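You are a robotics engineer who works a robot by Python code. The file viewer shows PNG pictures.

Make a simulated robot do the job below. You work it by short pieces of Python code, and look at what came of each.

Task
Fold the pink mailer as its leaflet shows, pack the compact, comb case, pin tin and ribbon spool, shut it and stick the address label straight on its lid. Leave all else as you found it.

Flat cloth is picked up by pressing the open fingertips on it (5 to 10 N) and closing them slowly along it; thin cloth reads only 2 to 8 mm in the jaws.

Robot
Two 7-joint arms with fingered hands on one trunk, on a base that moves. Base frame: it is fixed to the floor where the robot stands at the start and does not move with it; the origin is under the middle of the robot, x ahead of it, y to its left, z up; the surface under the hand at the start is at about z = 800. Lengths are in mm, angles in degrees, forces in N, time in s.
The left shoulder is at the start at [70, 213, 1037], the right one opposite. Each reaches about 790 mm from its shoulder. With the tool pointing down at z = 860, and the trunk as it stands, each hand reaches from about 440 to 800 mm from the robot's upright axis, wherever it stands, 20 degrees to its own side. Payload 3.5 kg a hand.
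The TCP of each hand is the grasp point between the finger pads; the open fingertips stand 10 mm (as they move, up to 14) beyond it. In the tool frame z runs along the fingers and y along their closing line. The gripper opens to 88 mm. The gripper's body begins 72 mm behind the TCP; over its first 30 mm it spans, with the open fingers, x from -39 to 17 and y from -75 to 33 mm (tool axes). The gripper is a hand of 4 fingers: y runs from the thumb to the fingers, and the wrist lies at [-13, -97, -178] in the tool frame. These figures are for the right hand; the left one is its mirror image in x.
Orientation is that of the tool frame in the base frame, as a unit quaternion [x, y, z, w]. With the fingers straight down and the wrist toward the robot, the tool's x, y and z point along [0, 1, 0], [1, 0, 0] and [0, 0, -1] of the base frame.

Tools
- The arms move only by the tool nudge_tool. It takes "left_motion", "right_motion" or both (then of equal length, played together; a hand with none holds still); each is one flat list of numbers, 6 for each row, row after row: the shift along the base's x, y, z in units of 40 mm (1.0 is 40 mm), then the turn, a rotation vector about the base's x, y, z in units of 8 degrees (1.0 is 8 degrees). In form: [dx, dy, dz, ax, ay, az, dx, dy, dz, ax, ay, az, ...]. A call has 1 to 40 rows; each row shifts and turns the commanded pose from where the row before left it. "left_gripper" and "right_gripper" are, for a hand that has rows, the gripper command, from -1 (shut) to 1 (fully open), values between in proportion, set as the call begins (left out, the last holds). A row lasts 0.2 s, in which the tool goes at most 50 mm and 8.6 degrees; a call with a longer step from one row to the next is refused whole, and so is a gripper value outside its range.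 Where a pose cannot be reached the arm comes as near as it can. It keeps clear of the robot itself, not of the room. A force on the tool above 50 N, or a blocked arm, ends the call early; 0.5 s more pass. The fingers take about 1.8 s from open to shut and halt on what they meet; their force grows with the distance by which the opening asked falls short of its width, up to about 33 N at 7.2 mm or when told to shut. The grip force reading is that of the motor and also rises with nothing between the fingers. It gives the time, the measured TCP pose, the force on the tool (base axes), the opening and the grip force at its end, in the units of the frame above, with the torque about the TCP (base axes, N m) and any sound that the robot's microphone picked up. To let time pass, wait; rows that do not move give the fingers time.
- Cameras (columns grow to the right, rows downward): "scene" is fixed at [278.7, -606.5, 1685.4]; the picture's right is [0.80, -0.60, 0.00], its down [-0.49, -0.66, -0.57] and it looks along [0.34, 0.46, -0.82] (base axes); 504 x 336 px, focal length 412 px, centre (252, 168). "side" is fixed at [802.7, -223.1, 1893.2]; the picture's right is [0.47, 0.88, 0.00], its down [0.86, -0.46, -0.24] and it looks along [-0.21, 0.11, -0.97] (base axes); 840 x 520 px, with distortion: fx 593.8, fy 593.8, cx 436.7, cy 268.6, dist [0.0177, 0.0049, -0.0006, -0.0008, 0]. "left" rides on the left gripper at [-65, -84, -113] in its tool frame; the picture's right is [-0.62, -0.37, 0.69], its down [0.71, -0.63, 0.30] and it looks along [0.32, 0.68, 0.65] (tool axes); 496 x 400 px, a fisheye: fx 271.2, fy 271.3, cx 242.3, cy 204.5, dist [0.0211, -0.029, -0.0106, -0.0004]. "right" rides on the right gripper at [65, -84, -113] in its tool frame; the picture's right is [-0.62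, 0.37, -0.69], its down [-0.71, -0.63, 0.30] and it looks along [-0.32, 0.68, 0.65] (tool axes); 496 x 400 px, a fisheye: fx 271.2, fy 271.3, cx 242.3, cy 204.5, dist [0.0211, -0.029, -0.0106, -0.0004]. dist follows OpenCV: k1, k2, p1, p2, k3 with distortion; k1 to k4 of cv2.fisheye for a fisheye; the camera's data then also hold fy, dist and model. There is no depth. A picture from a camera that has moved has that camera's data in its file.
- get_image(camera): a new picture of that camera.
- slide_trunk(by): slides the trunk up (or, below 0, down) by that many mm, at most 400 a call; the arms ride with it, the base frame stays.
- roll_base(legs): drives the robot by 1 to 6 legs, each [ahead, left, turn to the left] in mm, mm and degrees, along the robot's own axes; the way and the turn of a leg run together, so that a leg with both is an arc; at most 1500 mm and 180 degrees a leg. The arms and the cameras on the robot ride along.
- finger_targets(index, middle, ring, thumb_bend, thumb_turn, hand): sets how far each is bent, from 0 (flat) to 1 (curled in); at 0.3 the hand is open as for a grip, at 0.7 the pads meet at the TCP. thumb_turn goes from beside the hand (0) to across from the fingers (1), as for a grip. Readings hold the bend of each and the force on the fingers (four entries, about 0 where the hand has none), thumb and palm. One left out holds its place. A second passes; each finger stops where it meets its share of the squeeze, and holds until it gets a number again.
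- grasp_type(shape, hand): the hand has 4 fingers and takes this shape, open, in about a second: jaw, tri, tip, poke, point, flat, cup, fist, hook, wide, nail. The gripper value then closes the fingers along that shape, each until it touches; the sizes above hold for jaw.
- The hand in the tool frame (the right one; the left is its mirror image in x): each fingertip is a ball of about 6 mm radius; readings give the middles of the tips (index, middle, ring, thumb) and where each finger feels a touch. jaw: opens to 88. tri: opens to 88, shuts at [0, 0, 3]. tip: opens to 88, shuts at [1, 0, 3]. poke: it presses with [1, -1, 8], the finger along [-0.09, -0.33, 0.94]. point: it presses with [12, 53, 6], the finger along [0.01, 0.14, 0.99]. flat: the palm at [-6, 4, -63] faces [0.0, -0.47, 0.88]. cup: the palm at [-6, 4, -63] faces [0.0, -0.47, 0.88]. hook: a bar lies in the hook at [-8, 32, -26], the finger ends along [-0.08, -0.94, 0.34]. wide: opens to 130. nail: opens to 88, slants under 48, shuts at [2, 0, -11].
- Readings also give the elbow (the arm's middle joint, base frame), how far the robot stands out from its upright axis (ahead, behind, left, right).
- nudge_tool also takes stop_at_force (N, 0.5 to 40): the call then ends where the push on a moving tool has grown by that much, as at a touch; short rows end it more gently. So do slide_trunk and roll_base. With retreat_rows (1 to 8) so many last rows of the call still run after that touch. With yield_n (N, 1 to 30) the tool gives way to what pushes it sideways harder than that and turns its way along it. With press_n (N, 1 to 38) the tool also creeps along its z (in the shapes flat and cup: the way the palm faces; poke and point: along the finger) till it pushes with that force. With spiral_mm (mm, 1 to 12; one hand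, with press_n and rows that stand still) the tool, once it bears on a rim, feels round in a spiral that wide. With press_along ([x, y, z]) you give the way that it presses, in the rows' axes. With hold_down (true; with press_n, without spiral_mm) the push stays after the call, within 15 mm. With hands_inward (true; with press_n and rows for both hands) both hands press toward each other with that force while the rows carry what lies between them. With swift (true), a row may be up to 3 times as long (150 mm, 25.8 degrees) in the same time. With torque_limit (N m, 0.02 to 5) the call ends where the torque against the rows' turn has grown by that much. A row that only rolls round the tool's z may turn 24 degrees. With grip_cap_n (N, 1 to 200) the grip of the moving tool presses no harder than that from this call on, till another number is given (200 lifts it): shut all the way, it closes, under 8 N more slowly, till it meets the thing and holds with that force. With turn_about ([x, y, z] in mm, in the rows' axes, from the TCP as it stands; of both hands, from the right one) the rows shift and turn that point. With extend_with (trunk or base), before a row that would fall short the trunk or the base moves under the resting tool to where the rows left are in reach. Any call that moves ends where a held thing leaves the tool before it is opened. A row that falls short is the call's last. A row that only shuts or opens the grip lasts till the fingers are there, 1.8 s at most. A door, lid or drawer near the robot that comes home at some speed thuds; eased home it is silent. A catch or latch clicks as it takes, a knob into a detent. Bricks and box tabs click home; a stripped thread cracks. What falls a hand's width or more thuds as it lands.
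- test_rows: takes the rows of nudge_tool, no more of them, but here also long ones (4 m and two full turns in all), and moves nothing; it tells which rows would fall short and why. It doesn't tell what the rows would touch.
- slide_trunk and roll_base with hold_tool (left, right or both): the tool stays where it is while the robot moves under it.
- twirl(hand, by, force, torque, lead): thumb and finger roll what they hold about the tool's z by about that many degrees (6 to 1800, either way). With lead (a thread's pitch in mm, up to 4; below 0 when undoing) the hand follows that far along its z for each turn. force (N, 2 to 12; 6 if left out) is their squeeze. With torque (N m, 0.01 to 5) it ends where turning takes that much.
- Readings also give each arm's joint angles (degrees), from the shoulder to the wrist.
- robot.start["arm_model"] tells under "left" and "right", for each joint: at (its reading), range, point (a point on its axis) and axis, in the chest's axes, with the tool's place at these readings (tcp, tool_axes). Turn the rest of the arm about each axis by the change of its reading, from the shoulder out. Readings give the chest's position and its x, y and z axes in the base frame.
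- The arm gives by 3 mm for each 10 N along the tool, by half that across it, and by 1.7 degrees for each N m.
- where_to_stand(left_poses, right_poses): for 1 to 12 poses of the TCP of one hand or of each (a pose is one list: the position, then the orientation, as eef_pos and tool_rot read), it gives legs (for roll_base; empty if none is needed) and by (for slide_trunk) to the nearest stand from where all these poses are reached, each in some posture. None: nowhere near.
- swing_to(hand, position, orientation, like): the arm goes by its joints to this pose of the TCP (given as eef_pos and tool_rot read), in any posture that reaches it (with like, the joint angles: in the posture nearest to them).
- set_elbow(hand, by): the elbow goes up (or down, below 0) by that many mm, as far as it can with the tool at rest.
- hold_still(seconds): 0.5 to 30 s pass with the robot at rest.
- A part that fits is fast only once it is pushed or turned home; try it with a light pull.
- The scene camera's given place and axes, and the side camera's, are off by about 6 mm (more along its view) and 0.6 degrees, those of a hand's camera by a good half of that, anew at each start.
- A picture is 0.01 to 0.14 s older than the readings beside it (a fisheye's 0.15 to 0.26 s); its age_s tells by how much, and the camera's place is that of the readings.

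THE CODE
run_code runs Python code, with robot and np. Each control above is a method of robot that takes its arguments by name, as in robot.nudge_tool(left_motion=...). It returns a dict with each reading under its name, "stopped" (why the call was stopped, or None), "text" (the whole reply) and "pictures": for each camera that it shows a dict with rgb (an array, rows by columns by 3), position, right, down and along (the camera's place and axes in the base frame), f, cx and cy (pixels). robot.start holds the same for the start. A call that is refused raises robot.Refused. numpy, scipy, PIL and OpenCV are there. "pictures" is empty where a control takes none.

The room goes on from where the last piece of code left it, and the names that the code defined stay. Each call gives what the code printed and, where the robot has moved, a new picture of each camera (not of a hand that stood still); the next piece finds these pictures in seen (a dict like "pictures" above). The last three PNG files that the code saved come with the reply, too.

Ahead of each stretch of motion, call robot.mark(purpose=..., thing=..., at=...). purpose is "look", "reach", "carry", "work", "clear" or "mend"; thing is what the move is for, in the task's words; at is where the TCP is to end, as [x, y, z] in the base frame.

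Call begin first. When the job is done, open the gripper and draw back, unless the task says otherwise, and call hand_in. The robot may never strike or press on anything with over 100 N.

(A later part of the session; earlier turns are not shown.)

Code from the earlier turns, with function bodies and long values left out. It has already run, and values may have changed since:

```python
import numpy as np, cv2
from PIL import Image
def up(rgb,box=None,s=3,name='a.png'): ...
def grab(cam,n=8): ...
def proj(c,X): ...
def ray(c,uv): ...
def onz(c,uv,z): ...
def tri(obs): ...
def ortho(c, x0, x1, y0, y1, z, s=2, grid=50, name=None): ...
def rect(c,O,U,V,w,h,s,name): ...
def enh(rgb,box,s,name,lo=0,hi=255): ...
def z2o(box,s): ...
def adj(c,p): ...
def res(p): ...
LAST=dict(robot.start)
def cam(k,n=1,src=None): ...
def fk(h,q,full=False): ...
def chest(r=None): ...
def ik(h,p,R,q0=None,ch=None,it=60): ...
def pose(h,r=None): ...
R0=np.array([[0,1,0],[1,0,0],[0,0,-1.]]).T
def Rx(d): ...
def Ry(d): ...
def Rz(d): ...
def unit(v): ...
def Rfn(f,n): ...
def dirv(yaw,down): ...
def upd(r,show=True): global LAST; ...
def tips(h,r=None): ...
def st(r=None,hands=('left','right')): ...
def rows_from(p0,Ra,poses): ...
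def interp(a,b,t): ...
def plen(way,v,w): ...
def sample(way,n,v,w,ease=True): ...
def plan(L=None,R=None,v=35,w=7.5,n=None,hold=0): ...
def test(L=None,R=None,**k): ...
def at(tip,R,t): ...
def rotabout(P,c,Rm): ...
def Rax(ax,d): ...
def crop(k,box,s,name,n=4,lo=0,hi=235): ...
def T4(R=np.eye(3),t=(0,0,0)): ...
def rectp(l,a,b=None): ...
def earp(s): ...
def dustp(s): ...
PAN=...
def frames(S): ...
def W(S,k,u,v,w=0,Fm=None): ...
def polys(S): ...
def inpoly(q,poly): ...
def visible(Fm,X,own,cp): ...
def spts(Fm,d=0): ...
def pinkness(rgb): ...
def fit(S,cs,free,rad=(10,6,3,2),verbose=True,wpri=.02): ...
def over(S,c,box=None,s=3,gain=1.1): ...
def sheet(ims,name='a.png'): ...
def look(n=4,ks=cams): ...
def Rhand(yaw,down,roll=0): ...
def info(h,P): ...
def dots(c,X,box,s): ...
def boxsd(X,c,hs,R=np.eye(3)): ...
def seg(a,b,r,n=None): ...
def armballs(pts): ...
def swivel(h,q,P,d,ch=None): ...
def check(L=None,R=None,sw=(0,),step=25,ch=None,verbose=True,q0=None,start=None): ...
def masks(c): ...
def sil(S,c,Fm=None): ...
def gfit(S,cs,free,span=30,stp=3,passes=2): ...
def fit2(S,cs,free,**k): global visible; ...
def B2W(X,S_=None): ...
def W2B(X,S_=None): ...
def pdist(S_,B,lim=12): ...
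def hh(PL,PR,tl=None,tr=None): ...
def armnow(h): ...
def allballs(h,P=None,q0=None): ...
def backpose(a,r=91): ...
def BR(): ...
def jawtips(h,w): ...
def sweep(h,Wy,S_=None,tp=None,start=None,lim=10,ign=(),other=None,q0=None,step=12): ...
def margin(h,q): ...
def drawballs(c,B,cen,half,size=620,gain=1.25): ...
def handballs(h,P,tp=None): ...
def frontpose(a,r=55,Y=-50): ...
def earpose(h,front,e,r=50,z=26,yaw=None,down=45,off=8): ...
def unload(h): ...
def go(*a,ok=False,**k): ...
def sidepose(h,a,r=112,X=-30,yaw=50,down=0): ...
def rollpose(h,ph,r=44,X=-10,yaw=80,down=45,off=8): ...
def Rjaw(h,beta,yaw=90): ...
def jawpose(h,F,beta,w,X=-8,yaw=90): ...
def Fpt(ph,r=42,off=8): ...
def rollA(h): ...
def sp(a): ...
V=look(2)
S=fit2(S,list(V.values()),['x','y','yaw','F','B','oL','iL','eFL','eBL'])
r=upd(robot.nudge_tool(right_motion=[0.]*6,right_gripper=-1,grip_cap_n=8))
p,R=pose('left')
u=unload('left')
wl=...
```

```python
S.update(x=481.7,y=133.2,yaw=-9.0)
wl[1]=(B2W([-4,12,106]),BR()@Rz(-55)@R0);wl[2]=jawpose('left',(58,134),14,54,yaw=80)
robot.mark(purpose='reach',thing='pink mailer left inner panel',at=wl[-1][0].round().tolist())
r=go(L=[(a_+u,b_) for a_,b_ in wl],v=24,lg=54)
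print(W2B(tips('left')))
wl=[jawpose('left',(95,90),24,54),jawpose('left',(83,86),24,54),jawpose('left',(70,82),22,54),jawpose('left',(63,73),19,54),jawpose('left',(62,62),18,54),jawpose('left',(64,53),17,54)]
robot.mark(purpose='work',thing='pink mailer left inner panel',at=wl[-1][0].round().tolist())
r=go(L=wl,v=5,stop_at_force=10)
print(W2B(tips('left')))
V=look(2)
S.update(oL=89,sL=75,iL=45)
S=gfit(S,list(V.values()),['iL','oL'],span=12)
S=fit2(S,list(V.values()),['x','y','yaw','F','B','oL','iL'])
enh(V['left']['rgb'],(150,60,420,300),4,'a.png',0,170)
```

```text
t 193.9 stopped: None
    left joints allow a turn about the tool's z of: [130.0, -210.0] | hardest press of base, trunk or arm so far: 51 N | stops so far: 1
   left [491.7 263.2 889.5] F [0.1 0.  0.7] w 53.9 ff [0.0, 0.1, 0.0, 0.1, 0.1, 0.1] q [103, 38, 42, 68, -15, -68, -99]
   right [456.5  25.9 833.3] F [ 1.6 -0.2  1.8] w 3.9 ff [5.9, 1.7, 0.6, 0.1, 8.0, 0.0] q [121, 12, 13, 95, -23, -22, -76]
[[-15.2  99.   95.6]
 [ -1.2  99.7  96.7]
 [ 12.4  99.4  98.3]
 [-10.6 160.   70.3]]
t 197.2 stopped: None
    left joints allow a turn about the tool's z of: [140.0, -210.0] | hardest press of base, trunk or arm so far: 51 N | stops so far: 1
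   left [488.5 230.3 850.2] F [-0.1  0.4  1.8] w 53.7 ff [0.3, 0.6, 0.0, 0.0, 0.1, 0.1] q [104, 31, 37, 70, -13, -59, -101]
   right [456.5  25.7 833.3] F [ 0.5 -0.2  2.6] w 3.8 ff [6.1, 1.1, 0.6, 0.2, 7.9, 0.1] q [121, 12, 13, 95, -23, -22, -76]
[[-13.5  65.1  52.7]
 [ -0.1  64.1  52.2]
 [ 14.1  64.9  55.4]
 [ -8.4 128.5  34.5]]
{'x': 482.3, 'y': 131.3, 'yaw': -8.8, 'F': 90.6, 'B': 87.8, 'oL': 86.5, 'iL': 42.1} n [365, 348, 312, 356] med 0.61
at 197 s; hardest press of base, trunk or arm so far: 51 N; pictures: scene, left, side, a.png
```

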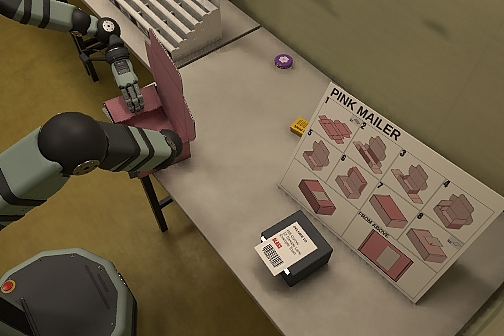

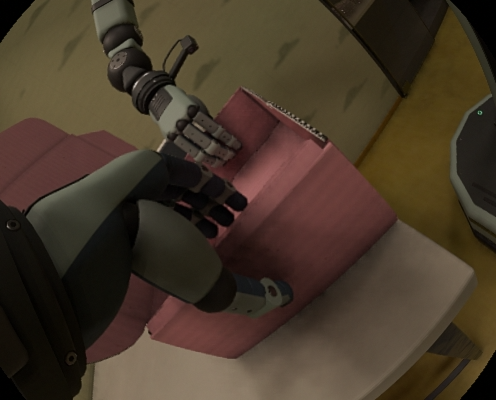

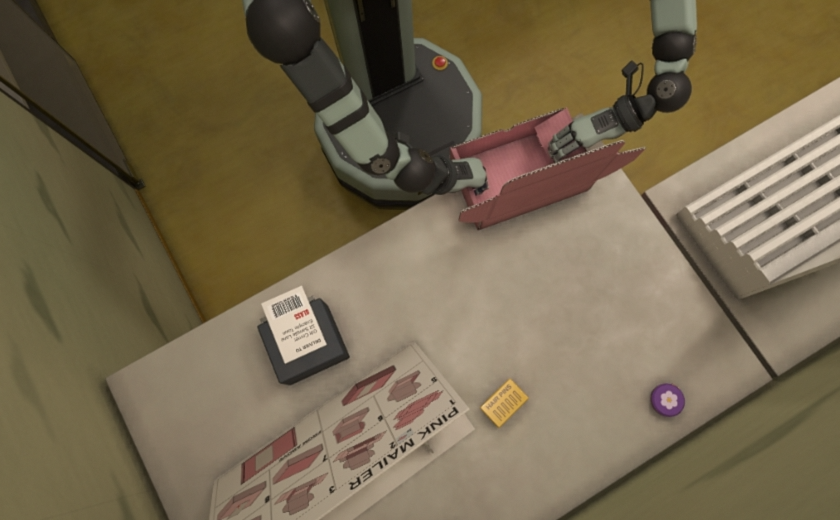

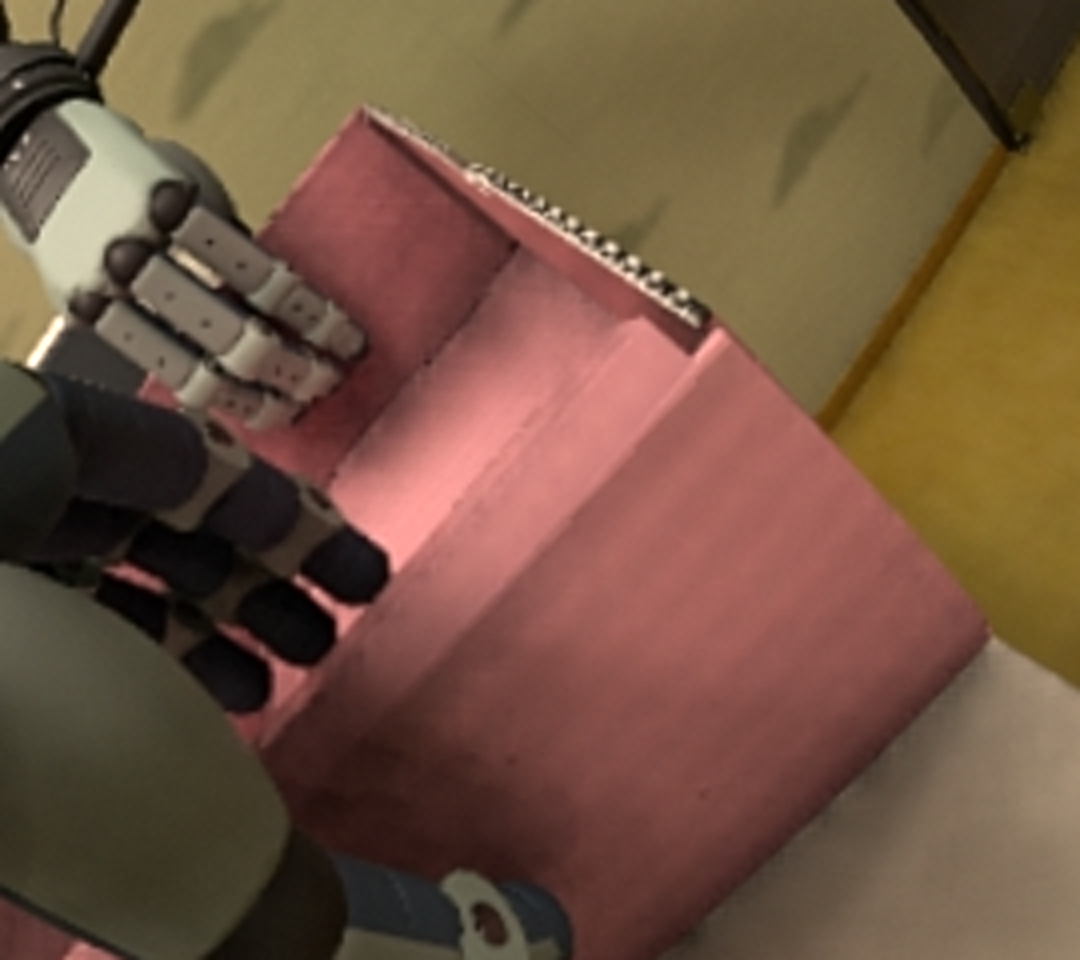

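```python
S.update(x=482,y=132.3,yaw=-8.9)
robot.mark(purpose='work',thing='pink mailer left inner panel',at=B2W([-8,110,29]).round().tolist())
for F_,be,w_ in (((72,40),12,40),((84,31),6,27)):
    r=go(L=[jawpose('left',F_,be,w_)],n=3,lg=w_,grip_cap_n=14)
    print(W2B(tips('left'))[[1,3]],LAST['left_grip_force'])
    assert np.linalg.norm(LAST['left_ft_force'])<9
r=go(L=[(B2W([-8,109,30]),Rjaw('left',2))],n=2,hold=4,lg=0,grip_cap_n=26)
print(W2B(tips('left')),r['left_grip_force'],r.get('left_mean force'))
V=look(2)
enh(V['right']['rgb'],(150,30,400,220),4.5,'a.png',0,170)
```

```text
t 198.2 stopped: None
    left joints allow a turn about the tool's z of: [140.0, -340.0] | hardest press of base, trunk or arm so far: 51 N | stops so far: 1
   left [489.6 231.3 841.7] F [-0.3  1.1  1. ] w 43.4 ff [1.4, 0.0, 0.2, 0.0, 3.2, 0.0] q [106, 28, 33, 72, -11, -56, -101]
   right [456.4  25.7 833.3] F [ 0.3 -0.7  2.6] w 3.8 ff [5.9, 1.0, 0.7, 0.1, 8.2, 0.0] q [121, 12, 13, 95, -23, -22, -76]
[[  2.1  69.1  40.5]
 [ -8.4 124.6  29.3]] 6.3
t 199.4 stopped: None
    left joints allow a turn about the tool's z of: [140.0, -210.0] | hardest press of base, trunk or arm so far: 51 N | stops so far: 1
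   left [491.1 236.1 835.8] F [1.8 5.4 0.8] w 26.0 ff [1.9, 0.0, 0.0, 0.0, 7.9, 0.0] q [109, 26, 31, 74, -5, -52, -104]
   right [456.1  23.9 832.7] F [-1.1 -4.9  3.6] w 3.5 ff [4.5, 0.4, 0.2, 0.0, 10.1, 0.1] q [121, 12, 13, 95, -23, -22, -76]
[[  1.6  86.8  31.2]
 [ -7.8 119.5  28.6]] 7.0
t 201.0 stopped: None
    left joints allow a turn about the tool's z of: [150.0, -200.0] | hardest press of base, trunk or arm so far: 51 N | stops so far: 1
   left [492.4 241.1 834.2] F [1.4 4.7 0.6] w 10.0 ff [13.7, 3.3, 0.3, 0.0, 23.1, 0.0] q [111, 24, 28, 76, -3, -50, -105]
   right [457.   22.4 832.5] F [-0.9 -5.4  2.3] w 5.0 ff [3.0, 0.6, 0.7, 0.1, 10.3, 0.1] q [121, 12, 13, 95, -23, -22, -76]
[[-16.1 100.8  28. ]
 [  1.4  99.5  29.3]
 [ 17.1  99.1  31.1]
 [ -9.2 115.9  29.2]] 26.2 [1.51, 6.21, 0.39]
at 201 s; hardest press of base, trunk or arm so far: 51 N; pictures: scene, left, side, a.png
```

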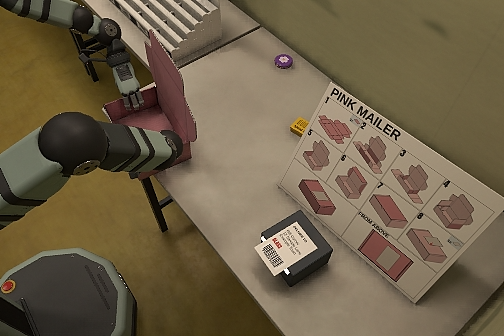

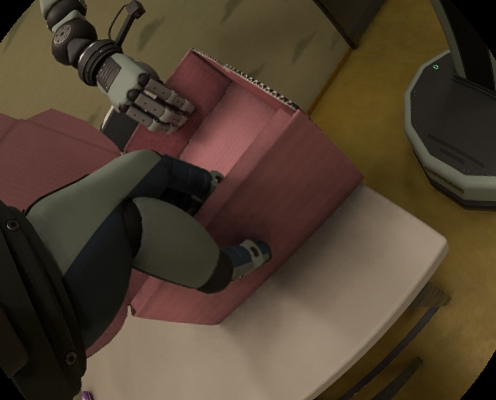

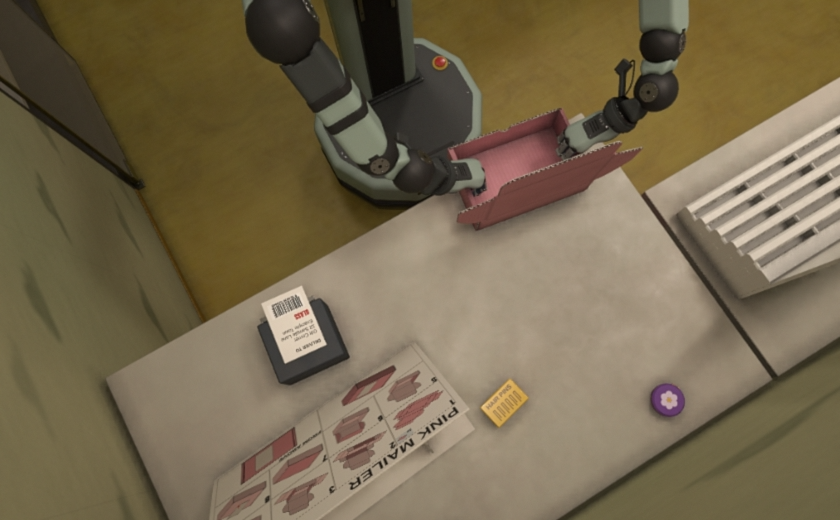

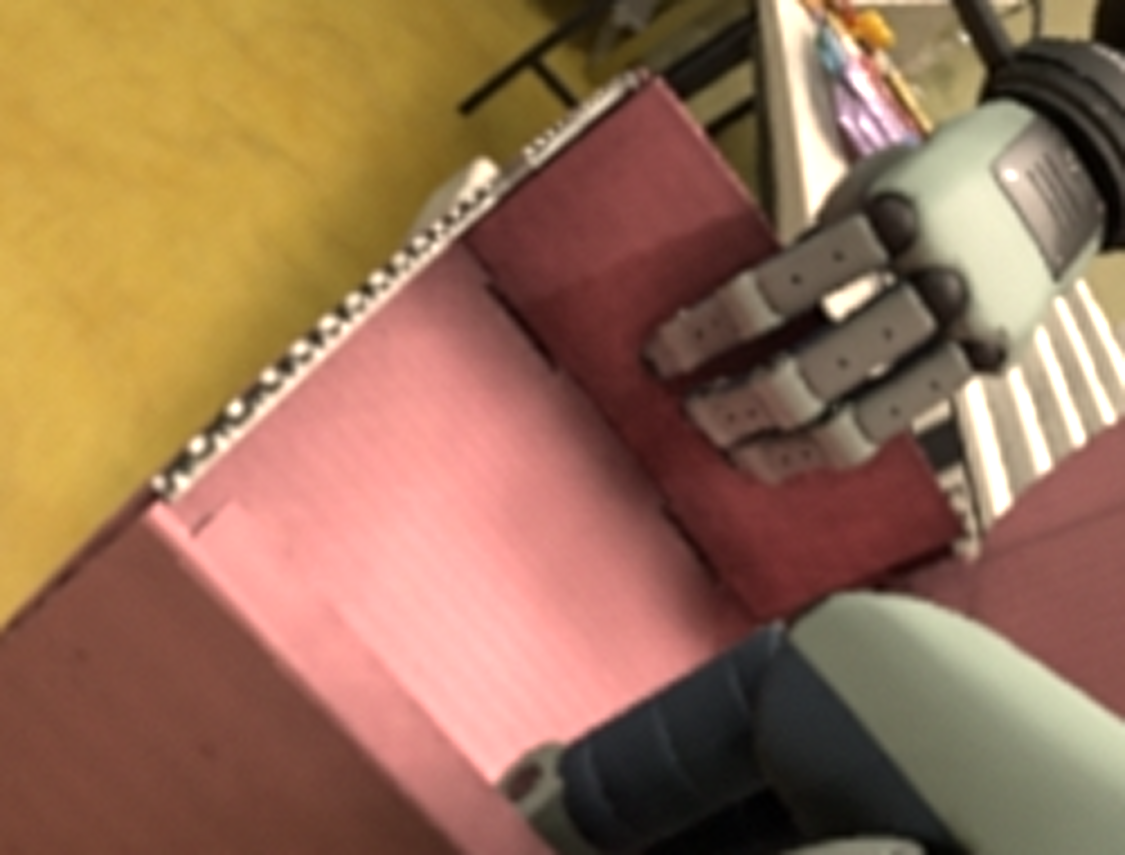

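```python
r=upd(robot.nudge_tool(left_motion=[0,1/40,-2/40,0,0,0]*2+[0.]*12))
print(r.get('left_mean force'))
V=look(2);enh(V['right']['rgb'],(200,30,400,200),4,'a.png',0,170)
robot.mark(purpose='clear',thing='pink mailer left side wall',at=pose('left')[0].round().tolist())
r=upd(robot.nudge_tool(left_motion=[0.]*6+[0,0,2/40,0,0,0]+[0.]*12,left_gripper=40/44-1))
V=look(4)
S.update(oL=90,sL=90,iL=90)
S=fit2(S,list(V.values()),['x','y','yaw','F','B','oL','oR'])
enh(V['right']['rgb'],(200,30,400,200),4,'b.png',0,170)
```

```text
t 202.3 stopped: None
    left joints allow a turn about the tool's z of: [140.0, -200.0] | hardest press of base, trunk or arm so far: 51 N | stops so far: 1
   left [490.7 241.4 833.9] F [-0.1  4.3  6.6] w 9.6 ff [12.1, 4.9, 2.3, 0.0, 23.1, 0.0] q [111, 25, 28, 76, -4, -51, -105]
   right [456.6  22.4 832.6] F [ 1.1 -4.7  1.6] w 5.0 ff [3.2, 0.7, 0.7, 0.0, 9.8, 0.1] q [121, 12, 13, 95, -23, -22, -76]
[2.35, 2.84, 7.02]
t 205.1 stopped: None
    left joints allow a turn about the tool's z of: [140.0, -200.0] | hardest press of base, trunk or arm so far: 51 N | stops so far: 1
   left [489.7 241.3 833.1] F [-0.2 -0.5  0.3] w 39.9 ff [0.6, 0.4, 0.0, 0.1, 0.0, 0.0] q [111, 25, 28, 75, -4, -51, -105]
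   right [456.9  25.3 831.4] F [-1.1  0.3  1.8] w 4.6 ff [4.7, 1.8, 1.6, 0.0, 7.3, 0.0] q [121, 12, 13, 95, -23, -22, -76]
{'x': 481.5, 'y': 133.3, 'yaw': -8.6, 'F': 90.7, 'B': 87.0, 'oL': 89.1, 'oR': 87.2} n [352, 363, 276, 333] med 0.56
at 205 s; hardest press of base, trunk or arm so far: 51 N; pictures: scene, left, side, a.png, b.png
```

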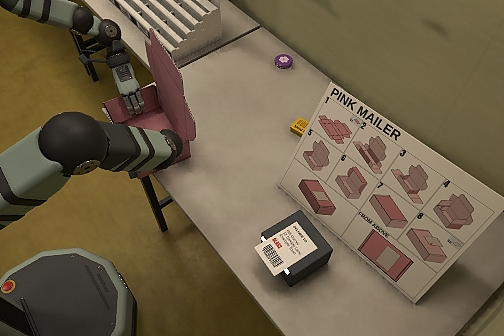

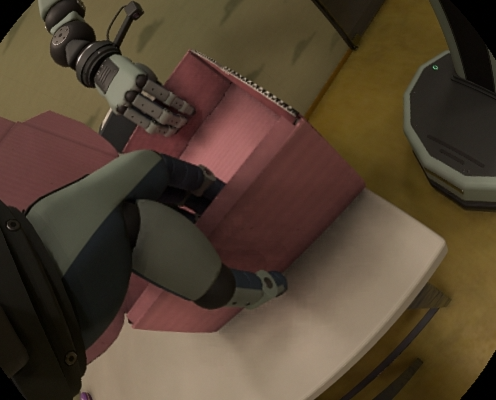

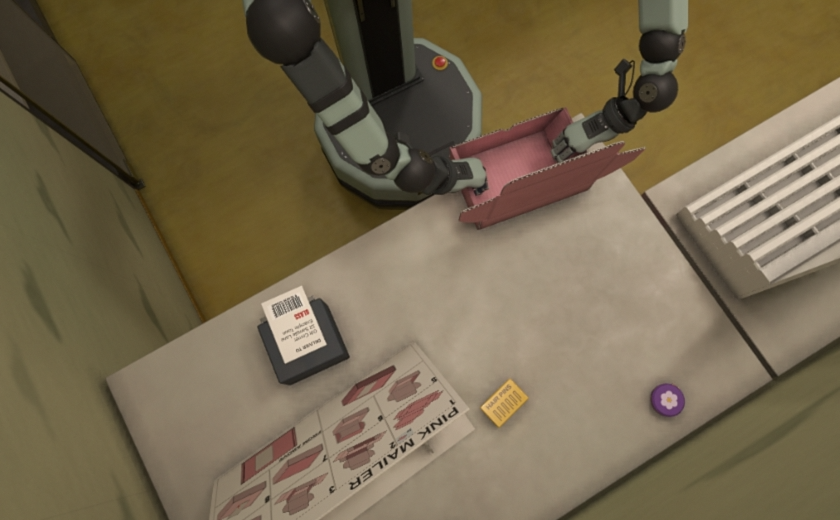

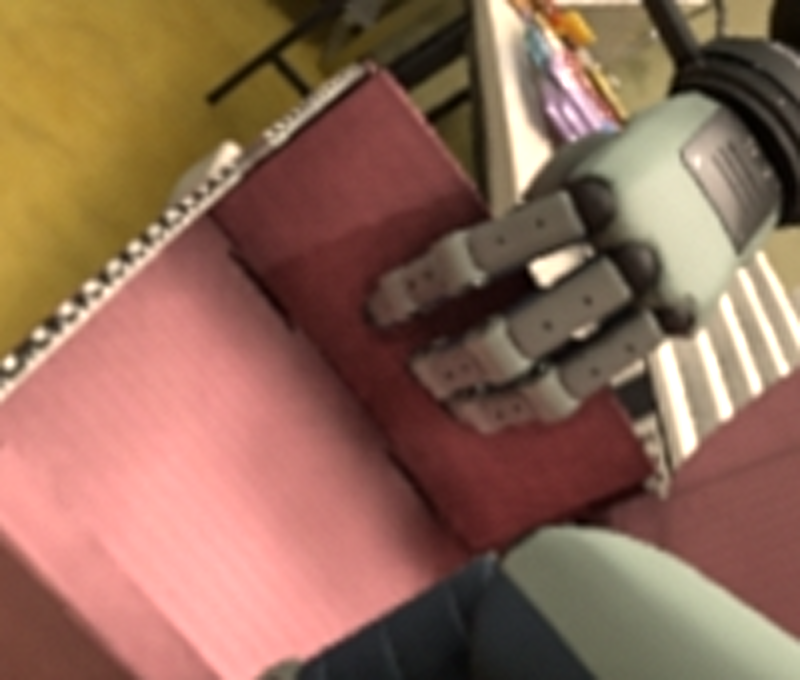

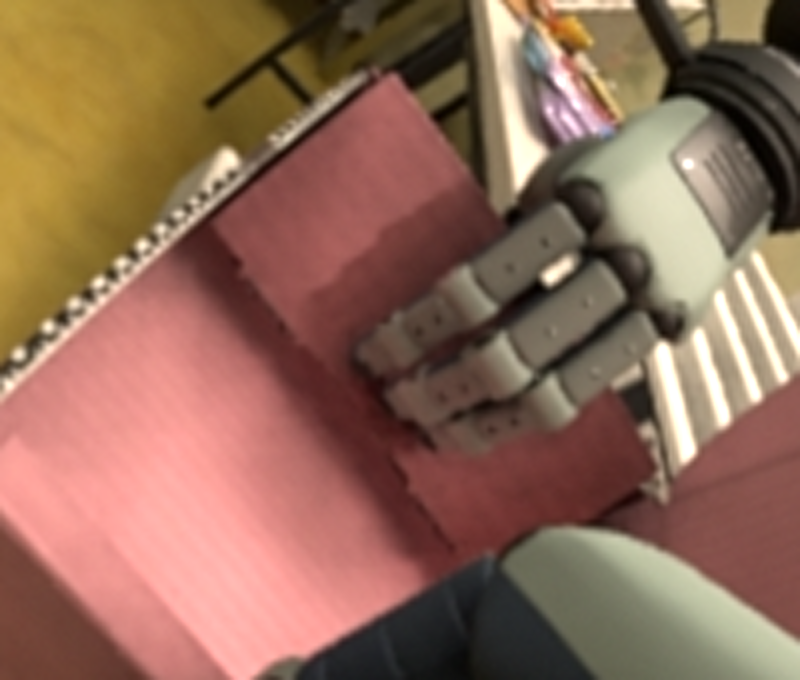

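```python
S.update(x=481.7,y=133.0,yaw=-8.7)
robot.mark(purpose='mend',thing='pink mailer left inner panel',at=B2W([-8,110,26]).round().tolist())
r=go(L=[(B2W([-8,110,29]),Rjaw('left',4))],n=2,hold=4,lg=0,grip_cap_n=22)
print(W2B(tips('left')))
V=look(3);enh(V['right']['rgb'],(220,30,390,190),5,'a.png',0,150)
P=pose('left');c_=tips('left')[3]+BR()@[0,-4,0];axx=BR()@[1,0,0.]
wl=[rotabout((P[0]+[0,0,-d/6],P[1]),c_,Rax(axx,d)) for d in(4,8,12)]
print([W2B(w_[0]+w_[1]@np.array(LAST['left_fingertips'][1])) for w_ in wl])
r=go(L=wl,n=4,hold=3)
print(W2B(tips('left')),r.get('left_mean force'),r['left_moment'])
V=look(3);enh(V['right']['rgb'],(220,30,390,190),5,'b.png',0,150)
```

```text
t 206.8 stopped: None
    left joints allow a turn about the tool's z of: [140.0, -210.0] | hardest press of base, trunk or arm so far: 51 N | stops so far: 1
   left [489.7 243.7 831.8] F [-0.4  0.   0.4] w 25.2 ff [0.5, 0.1, 0.6, 0.1, 1.6, 0.1] q [110, 26, 29, 74, -4, -52, -105]
   right [456.9  25.4 831.1] F [-0.7  1.1 -0.6] w 5.6 ff [4.8, 2.0, 1.4, 0.0, 7.7, 0.0] q [121, 12, 13, 95, -23, -22, -76]
[[-13.4  84.4  24.7]
 [  1.9  84.4  25.9]
 [ 14.4  87.   30. ]
 [ -9.2 123.4  24.1]]
[array([ 1.9, 84.4, 22.8]), array([ 1.9, 84.7, 19.7]), array([ 1.9, 85.2, 16.6])]
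t 208.8 stopped: None
    left joints allow a turn about the tool's z of: [150.0, -180.0] | hardest press of base, trunk or arm so far: 51 N | stops so far: 1
   left [491.6 245.5 829.2] F [0.8 5.3 3.3] w 13.4 ff [7.9, 2.2, 1.3, 0.0, 16.9, 0.0] q [115, 18, 24, 78, 1, -46, -103]
   right [456.7  22.9 831.8] F [-0.8 -5.9  1.7] w 5.5 ff [2.6, 1.0, 0.5, 0.0, 9.9, 0.1] q [121, 12, 13, 95, -23, -22, -76]
[[-12.8  99.7  22.2]
 [  1.9  98.6  21.9]
 [ 16.7  99.   23.3]
 [ -7.6 115.3  24.6]] [1.19, 5.09, 2.46] [-0.02, -0.01, 0.04]
at 209 s; hardest press of base, trunk or arm so far: 51 N; pictures: scene, right, left, side, a.png, b.png
```

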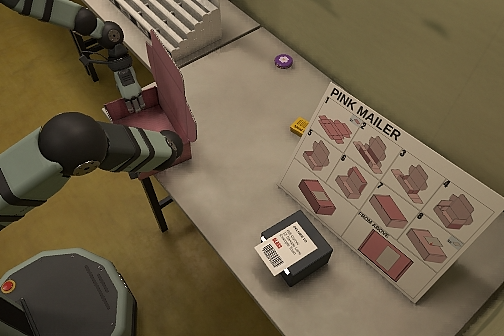

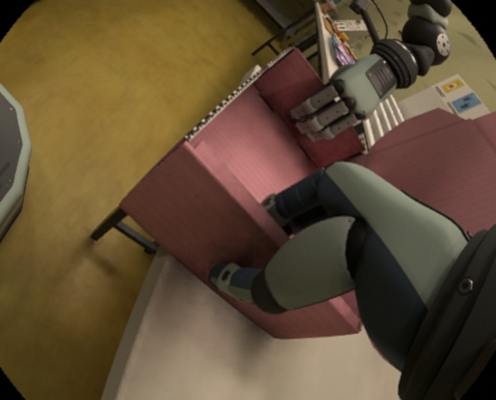

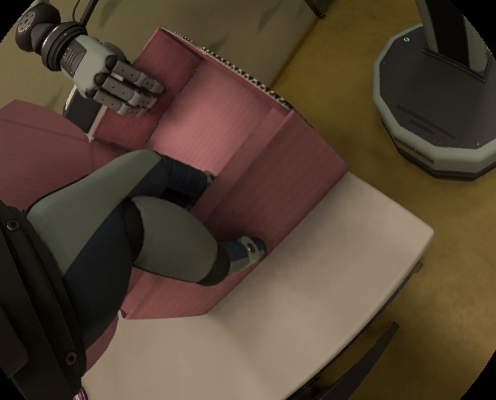

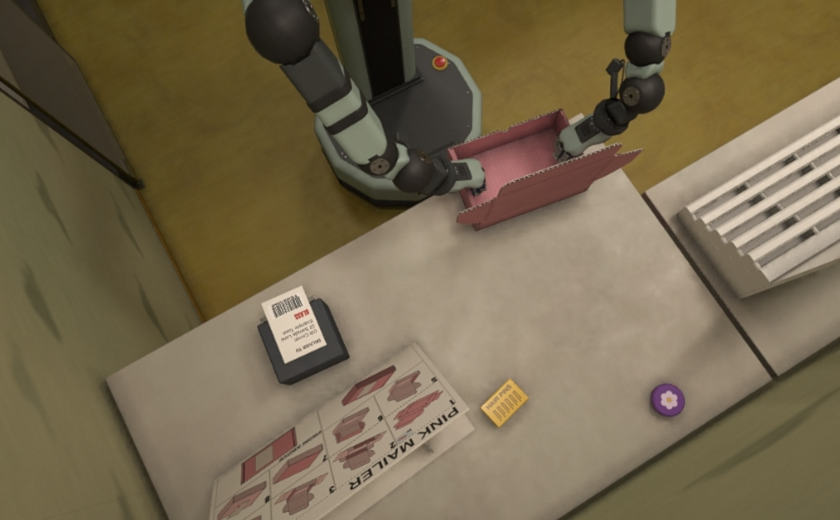

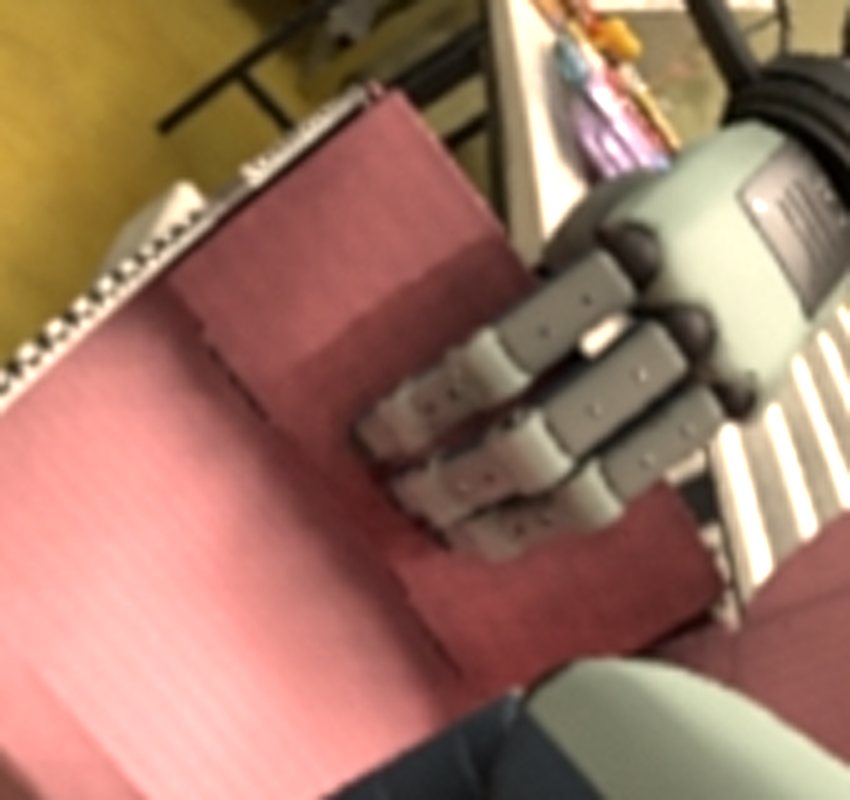

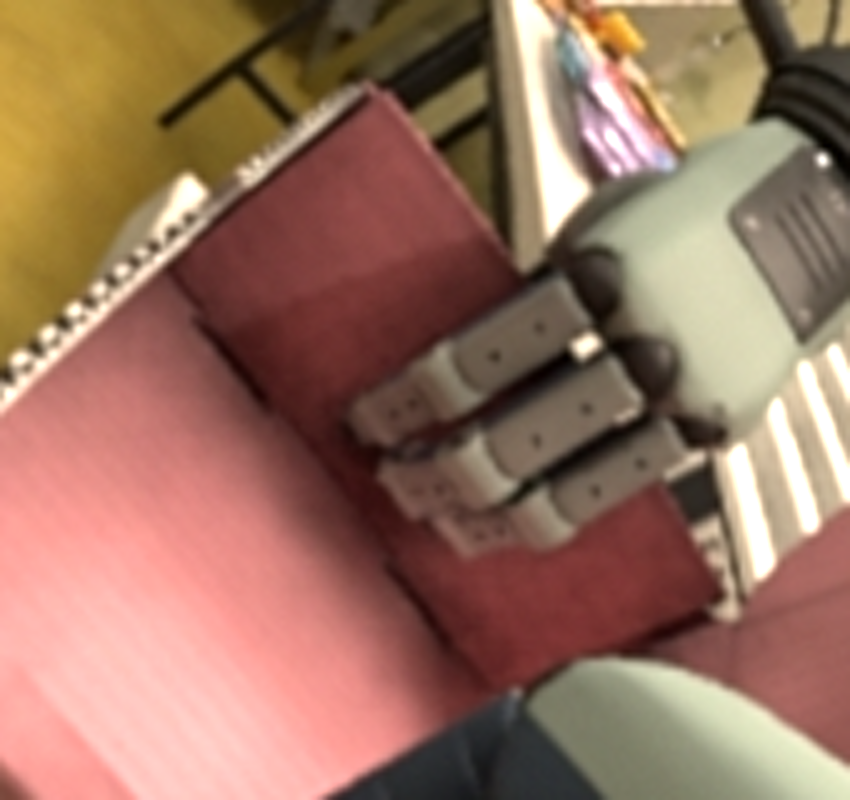

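```python
import inspect
C=look(4)
print(PAN)
Image.fromarray(np.hstack([cv2.resize(C['left']['rgb'],None,fx=1.9,fy=1.9,interpolation=cv2.INTER_CUBIC),cv2.resize(C['right']['rgb'],None,fx=1.9,fy=1.9,interpolation=cv2.INTER_CUBIC)])).save('a.png')
Image.fromarray(cv2.resize(C['side']['rgb'],None,fx=2,fy=2,interpolation=cv2.INTER_CUBIC)).save('b.png')
Image.fromarray(cv2.resize(C['scene']['rgb'],None,fx=3,fy=3,interpolation=cv2.INTER_CUBIC)).save('c.png')
print(W2B(tips('left')));print(W2B(tips('right')))
```

```text
{'floor': (None, (0, 0), 0, [(-73.0, -114.0), (73.0, -114.0), (73.0, 114.0), (-73.0, 114.0)]), 'F': ('floor', (-73.0, 0), 180, [(0, -112), (68, -112), (68, 112), (0, 112)]), 'B': ('floor', (73.0, 0), 0, [(0, -112), (67.5, -112), (67.5, 112), (0, 112)]), 'eFL': ('F', (0, -112), -90, [(0, 2.5), (66, 2.5), (68.5, 5), (68.5, 49), (45, 62), (0, 65.5)]), 'eFR': ('F', (0, 112), 90, [(0, -2.5), (66, -2.5), (68.5, -5), (68.5, -49), (45, -62), (0, -65.5)]), 'eBL': ('B', (0, 112), 90, [(0, -2.5), (66, -2.5), (68.5, -5), (68.5, -49), (45, -62), (0, -65.5)]), 'eBR': ('B', (0, -112), -90, [(0, 2.5), (66, 2.5), (68.5, 5), (68.5, 49), (45, 62), (0, 65.5)]), 'lid': ('B', (67.5, 0), 0, [(0, -104.5), (143, -104.5), (143, 104.5), (0, 104.5)]), 'dL': ('lid', (0, 104.5), 90, [(0, -1), (12, -3), (27, -14), (41, -31), (51, -48), (57.5, -63), (57.5, -114), (0, -136)]), 'dR': ('lid', (0, -104.5), -90, [(0, 1), (12, 3), (27, 14), (41, 31), (51, 48), (57.5, 63), (57.5, 114), (0, 136)]), 'tuck': ('lid', (143, 0), 0, [(0, -98.5), (46, -98.5), (57, -93), (62, -82), (62, 82), (57, 93), (46, 98.5), (0, 98.5)]), 'oL': ('floor', (0, 114.0), 90, [(0, -73), (67, -73), (67, 73), (0, 73)]), 'sL': ('oL', (67, 0), 0, [(0, -70), (8, -70), (8, 70), (0, 70)]), 'iL': ('sL', (8, 0), 0, [(0, -70), (65.5,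 -67.7), (65.5, 67.7), (0, 70)]), 'oR': ('floor', (0, -114.0), -90, [(0, -73), (67, -73), (67, 73), (0, 73)]), 'sR': ('oR', (67, 0), 0, [(0, -70), (8, -70), (8, 70), (0, 70)]), 'iR': ('sR', (8, 0), 0, [(0, -70), (65.5, -67.7), (65.5, 67.7), (0, 70)])}
[[-12.8  99.7  22.2]
 [  1.9  98.6  21.9]
 [ 16.7  99.   23.3]
 [ -7.6 115.3  24.6]]
[[ -12.7 -107.6   25.1]
 [   1.2 -106.3   25.3]
 [  15.3 -106.4   28.4]
 [  -8.2 -125.3   25.8]]
at 209 s; hardest press of base, trunk or arm so far: 51 N; pictures: a.png, b.png, c.png
```

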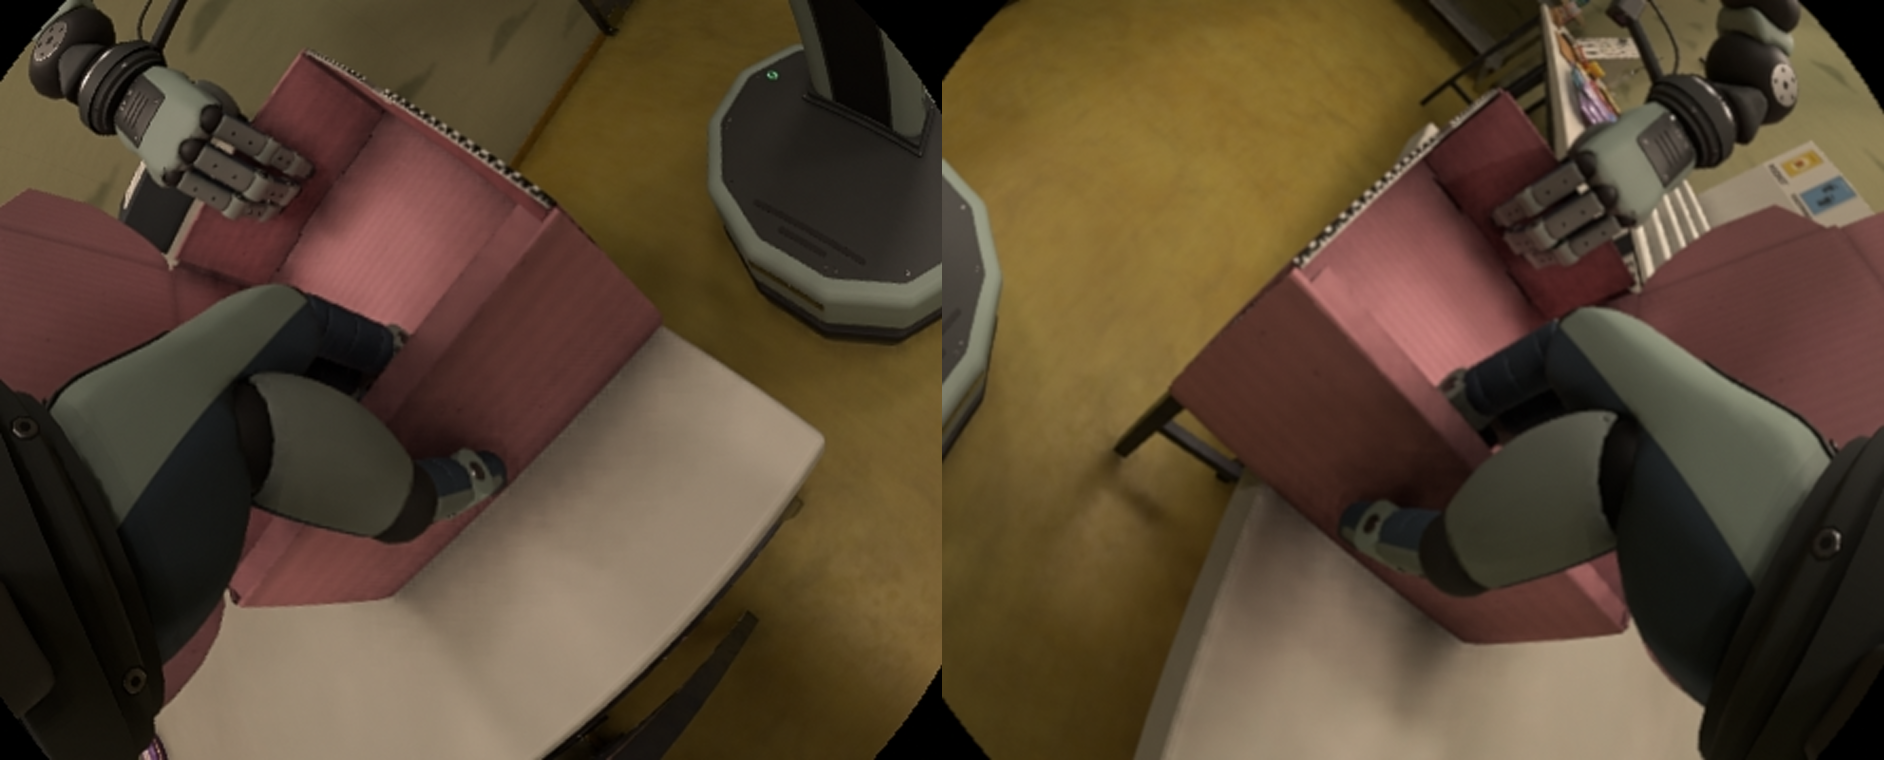

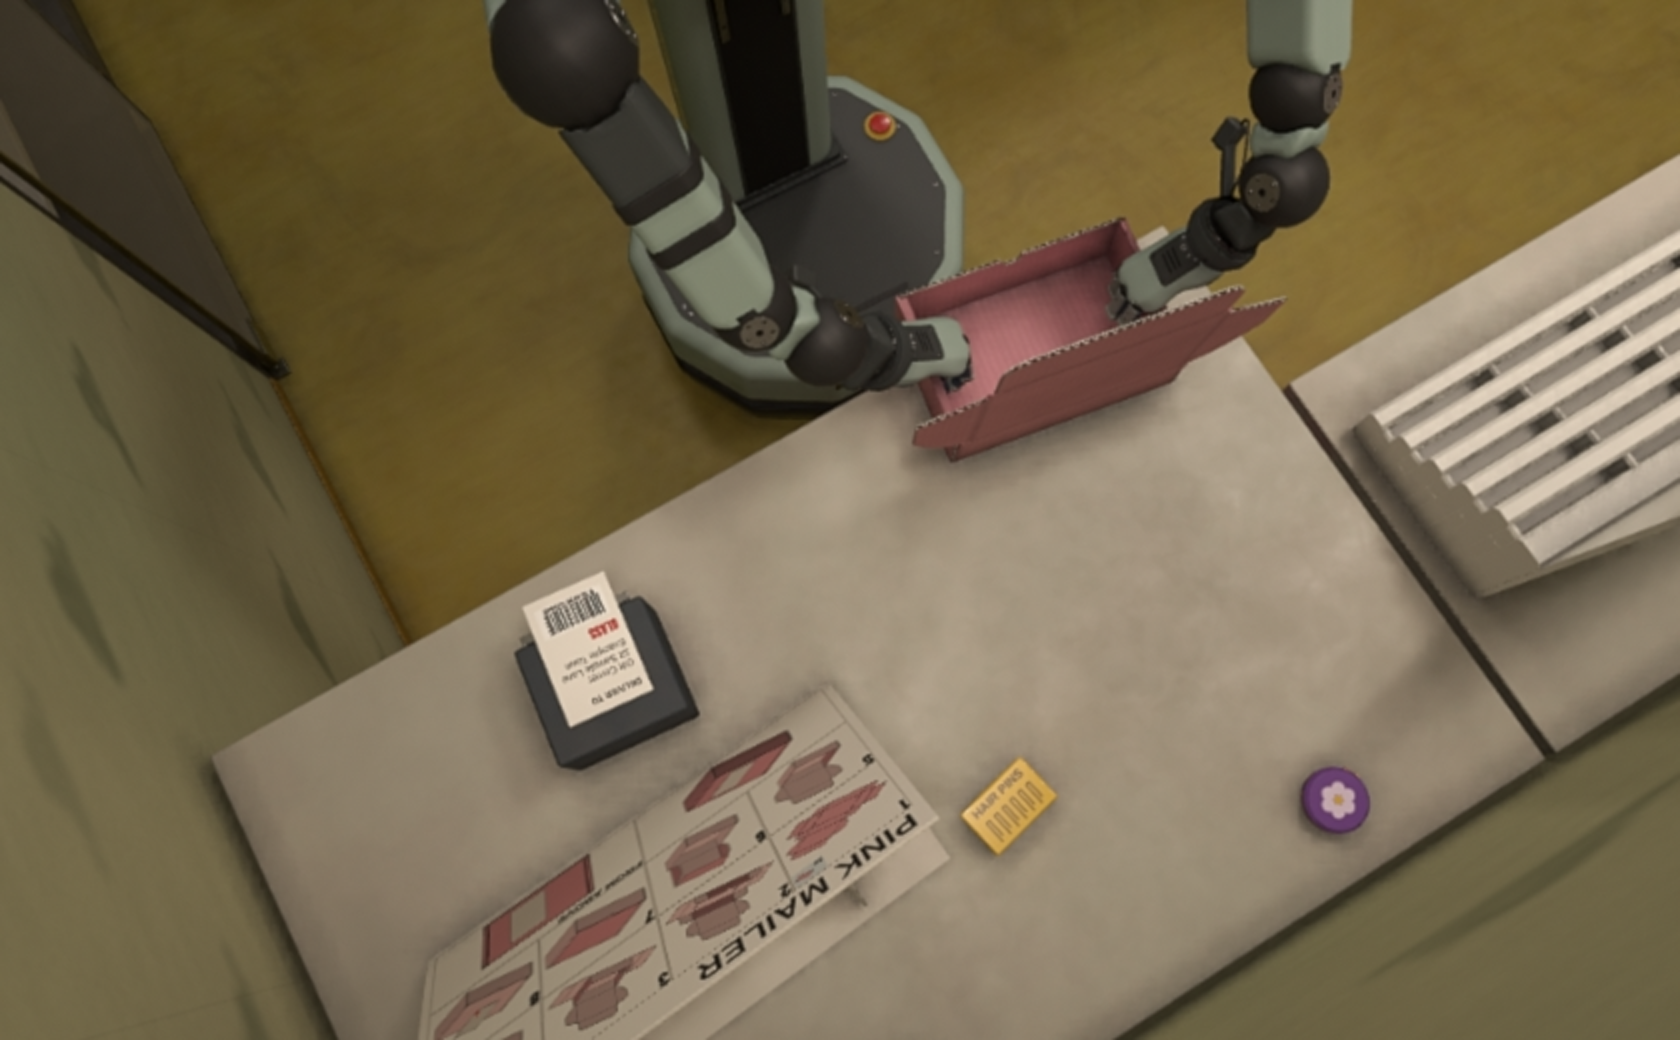

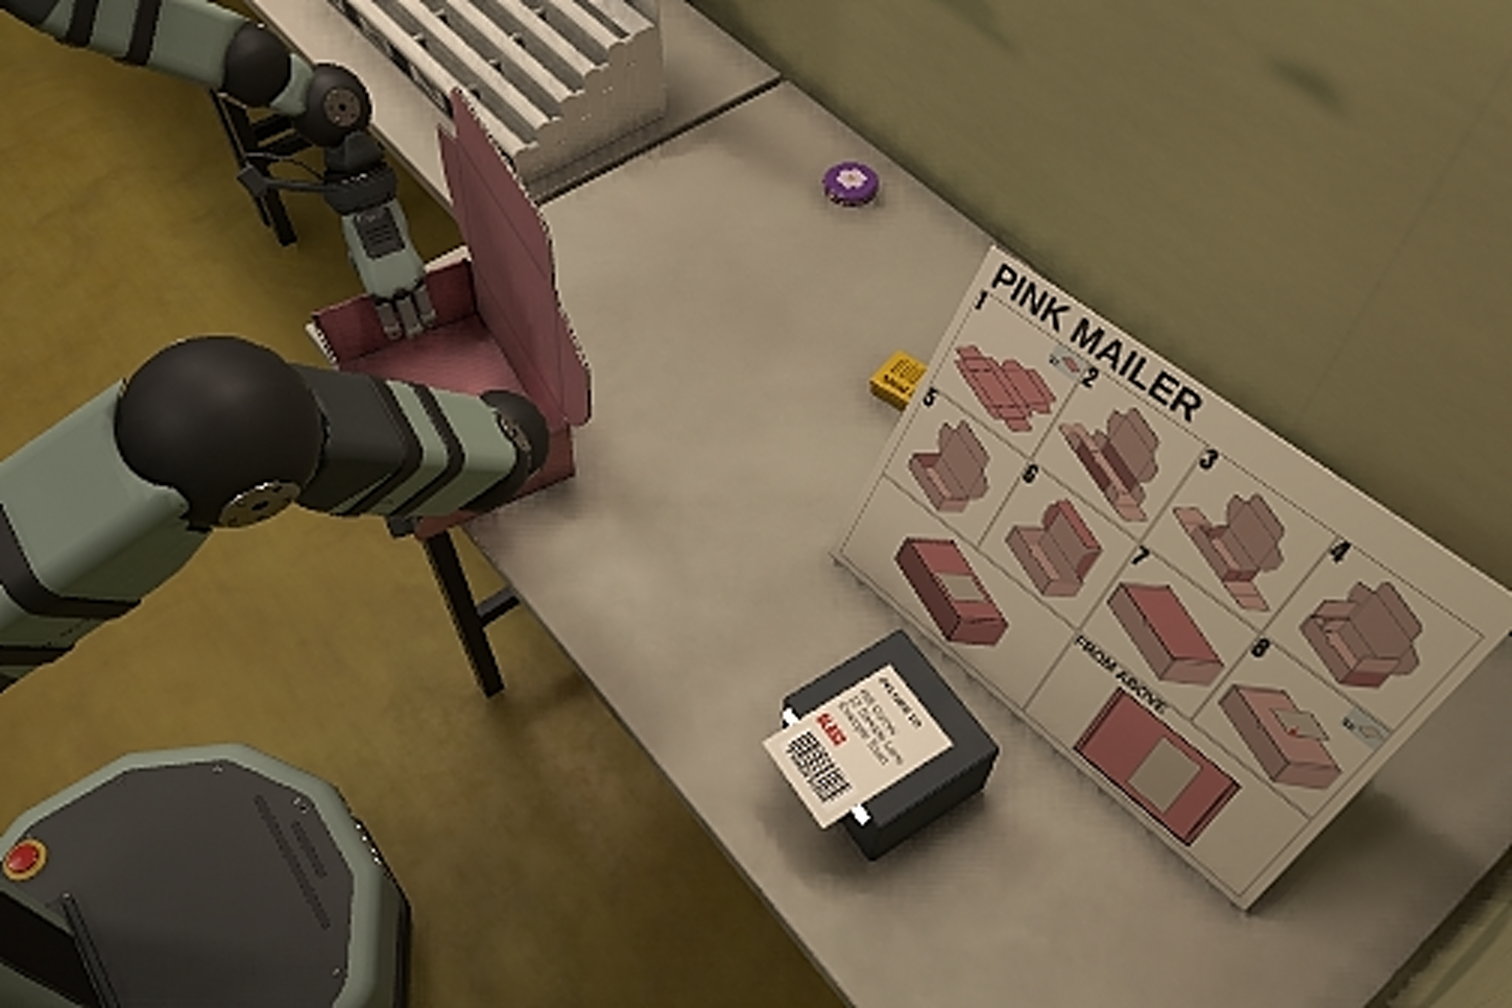

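```python
C=look(10,('left','right'))
def crop(c,box,s,lo=0,hi=200):
    a=np.asarray(c['rgb']).astype(np.float32)[box[1]:box[3],box[0]:box[2]]
    a=cv2.resize(a,None,fx=s,fy=s,interpolation=cv2.INTER_CUBIC)
    return np.clip((a-lo)/(hi-lo)*255,0,255).astype(np.uint8)
Image.fromarray(np.hstack([crop(C['left'],(80,15,230,165),6,0,150),crop(C['right'],(235,35,385,185),6,0,150)])).save('a.png')
Image.fromarray(np.hstack([crop(C['left'],(180,90,360,270),5,0,170),crop(C['right'],(115,115,295,295),5,0,170)])).save('b.png')
```

```text
at 209 s; hardest press of base, trunk or arm so far: 51 N; pictures: a.png, b.png
```

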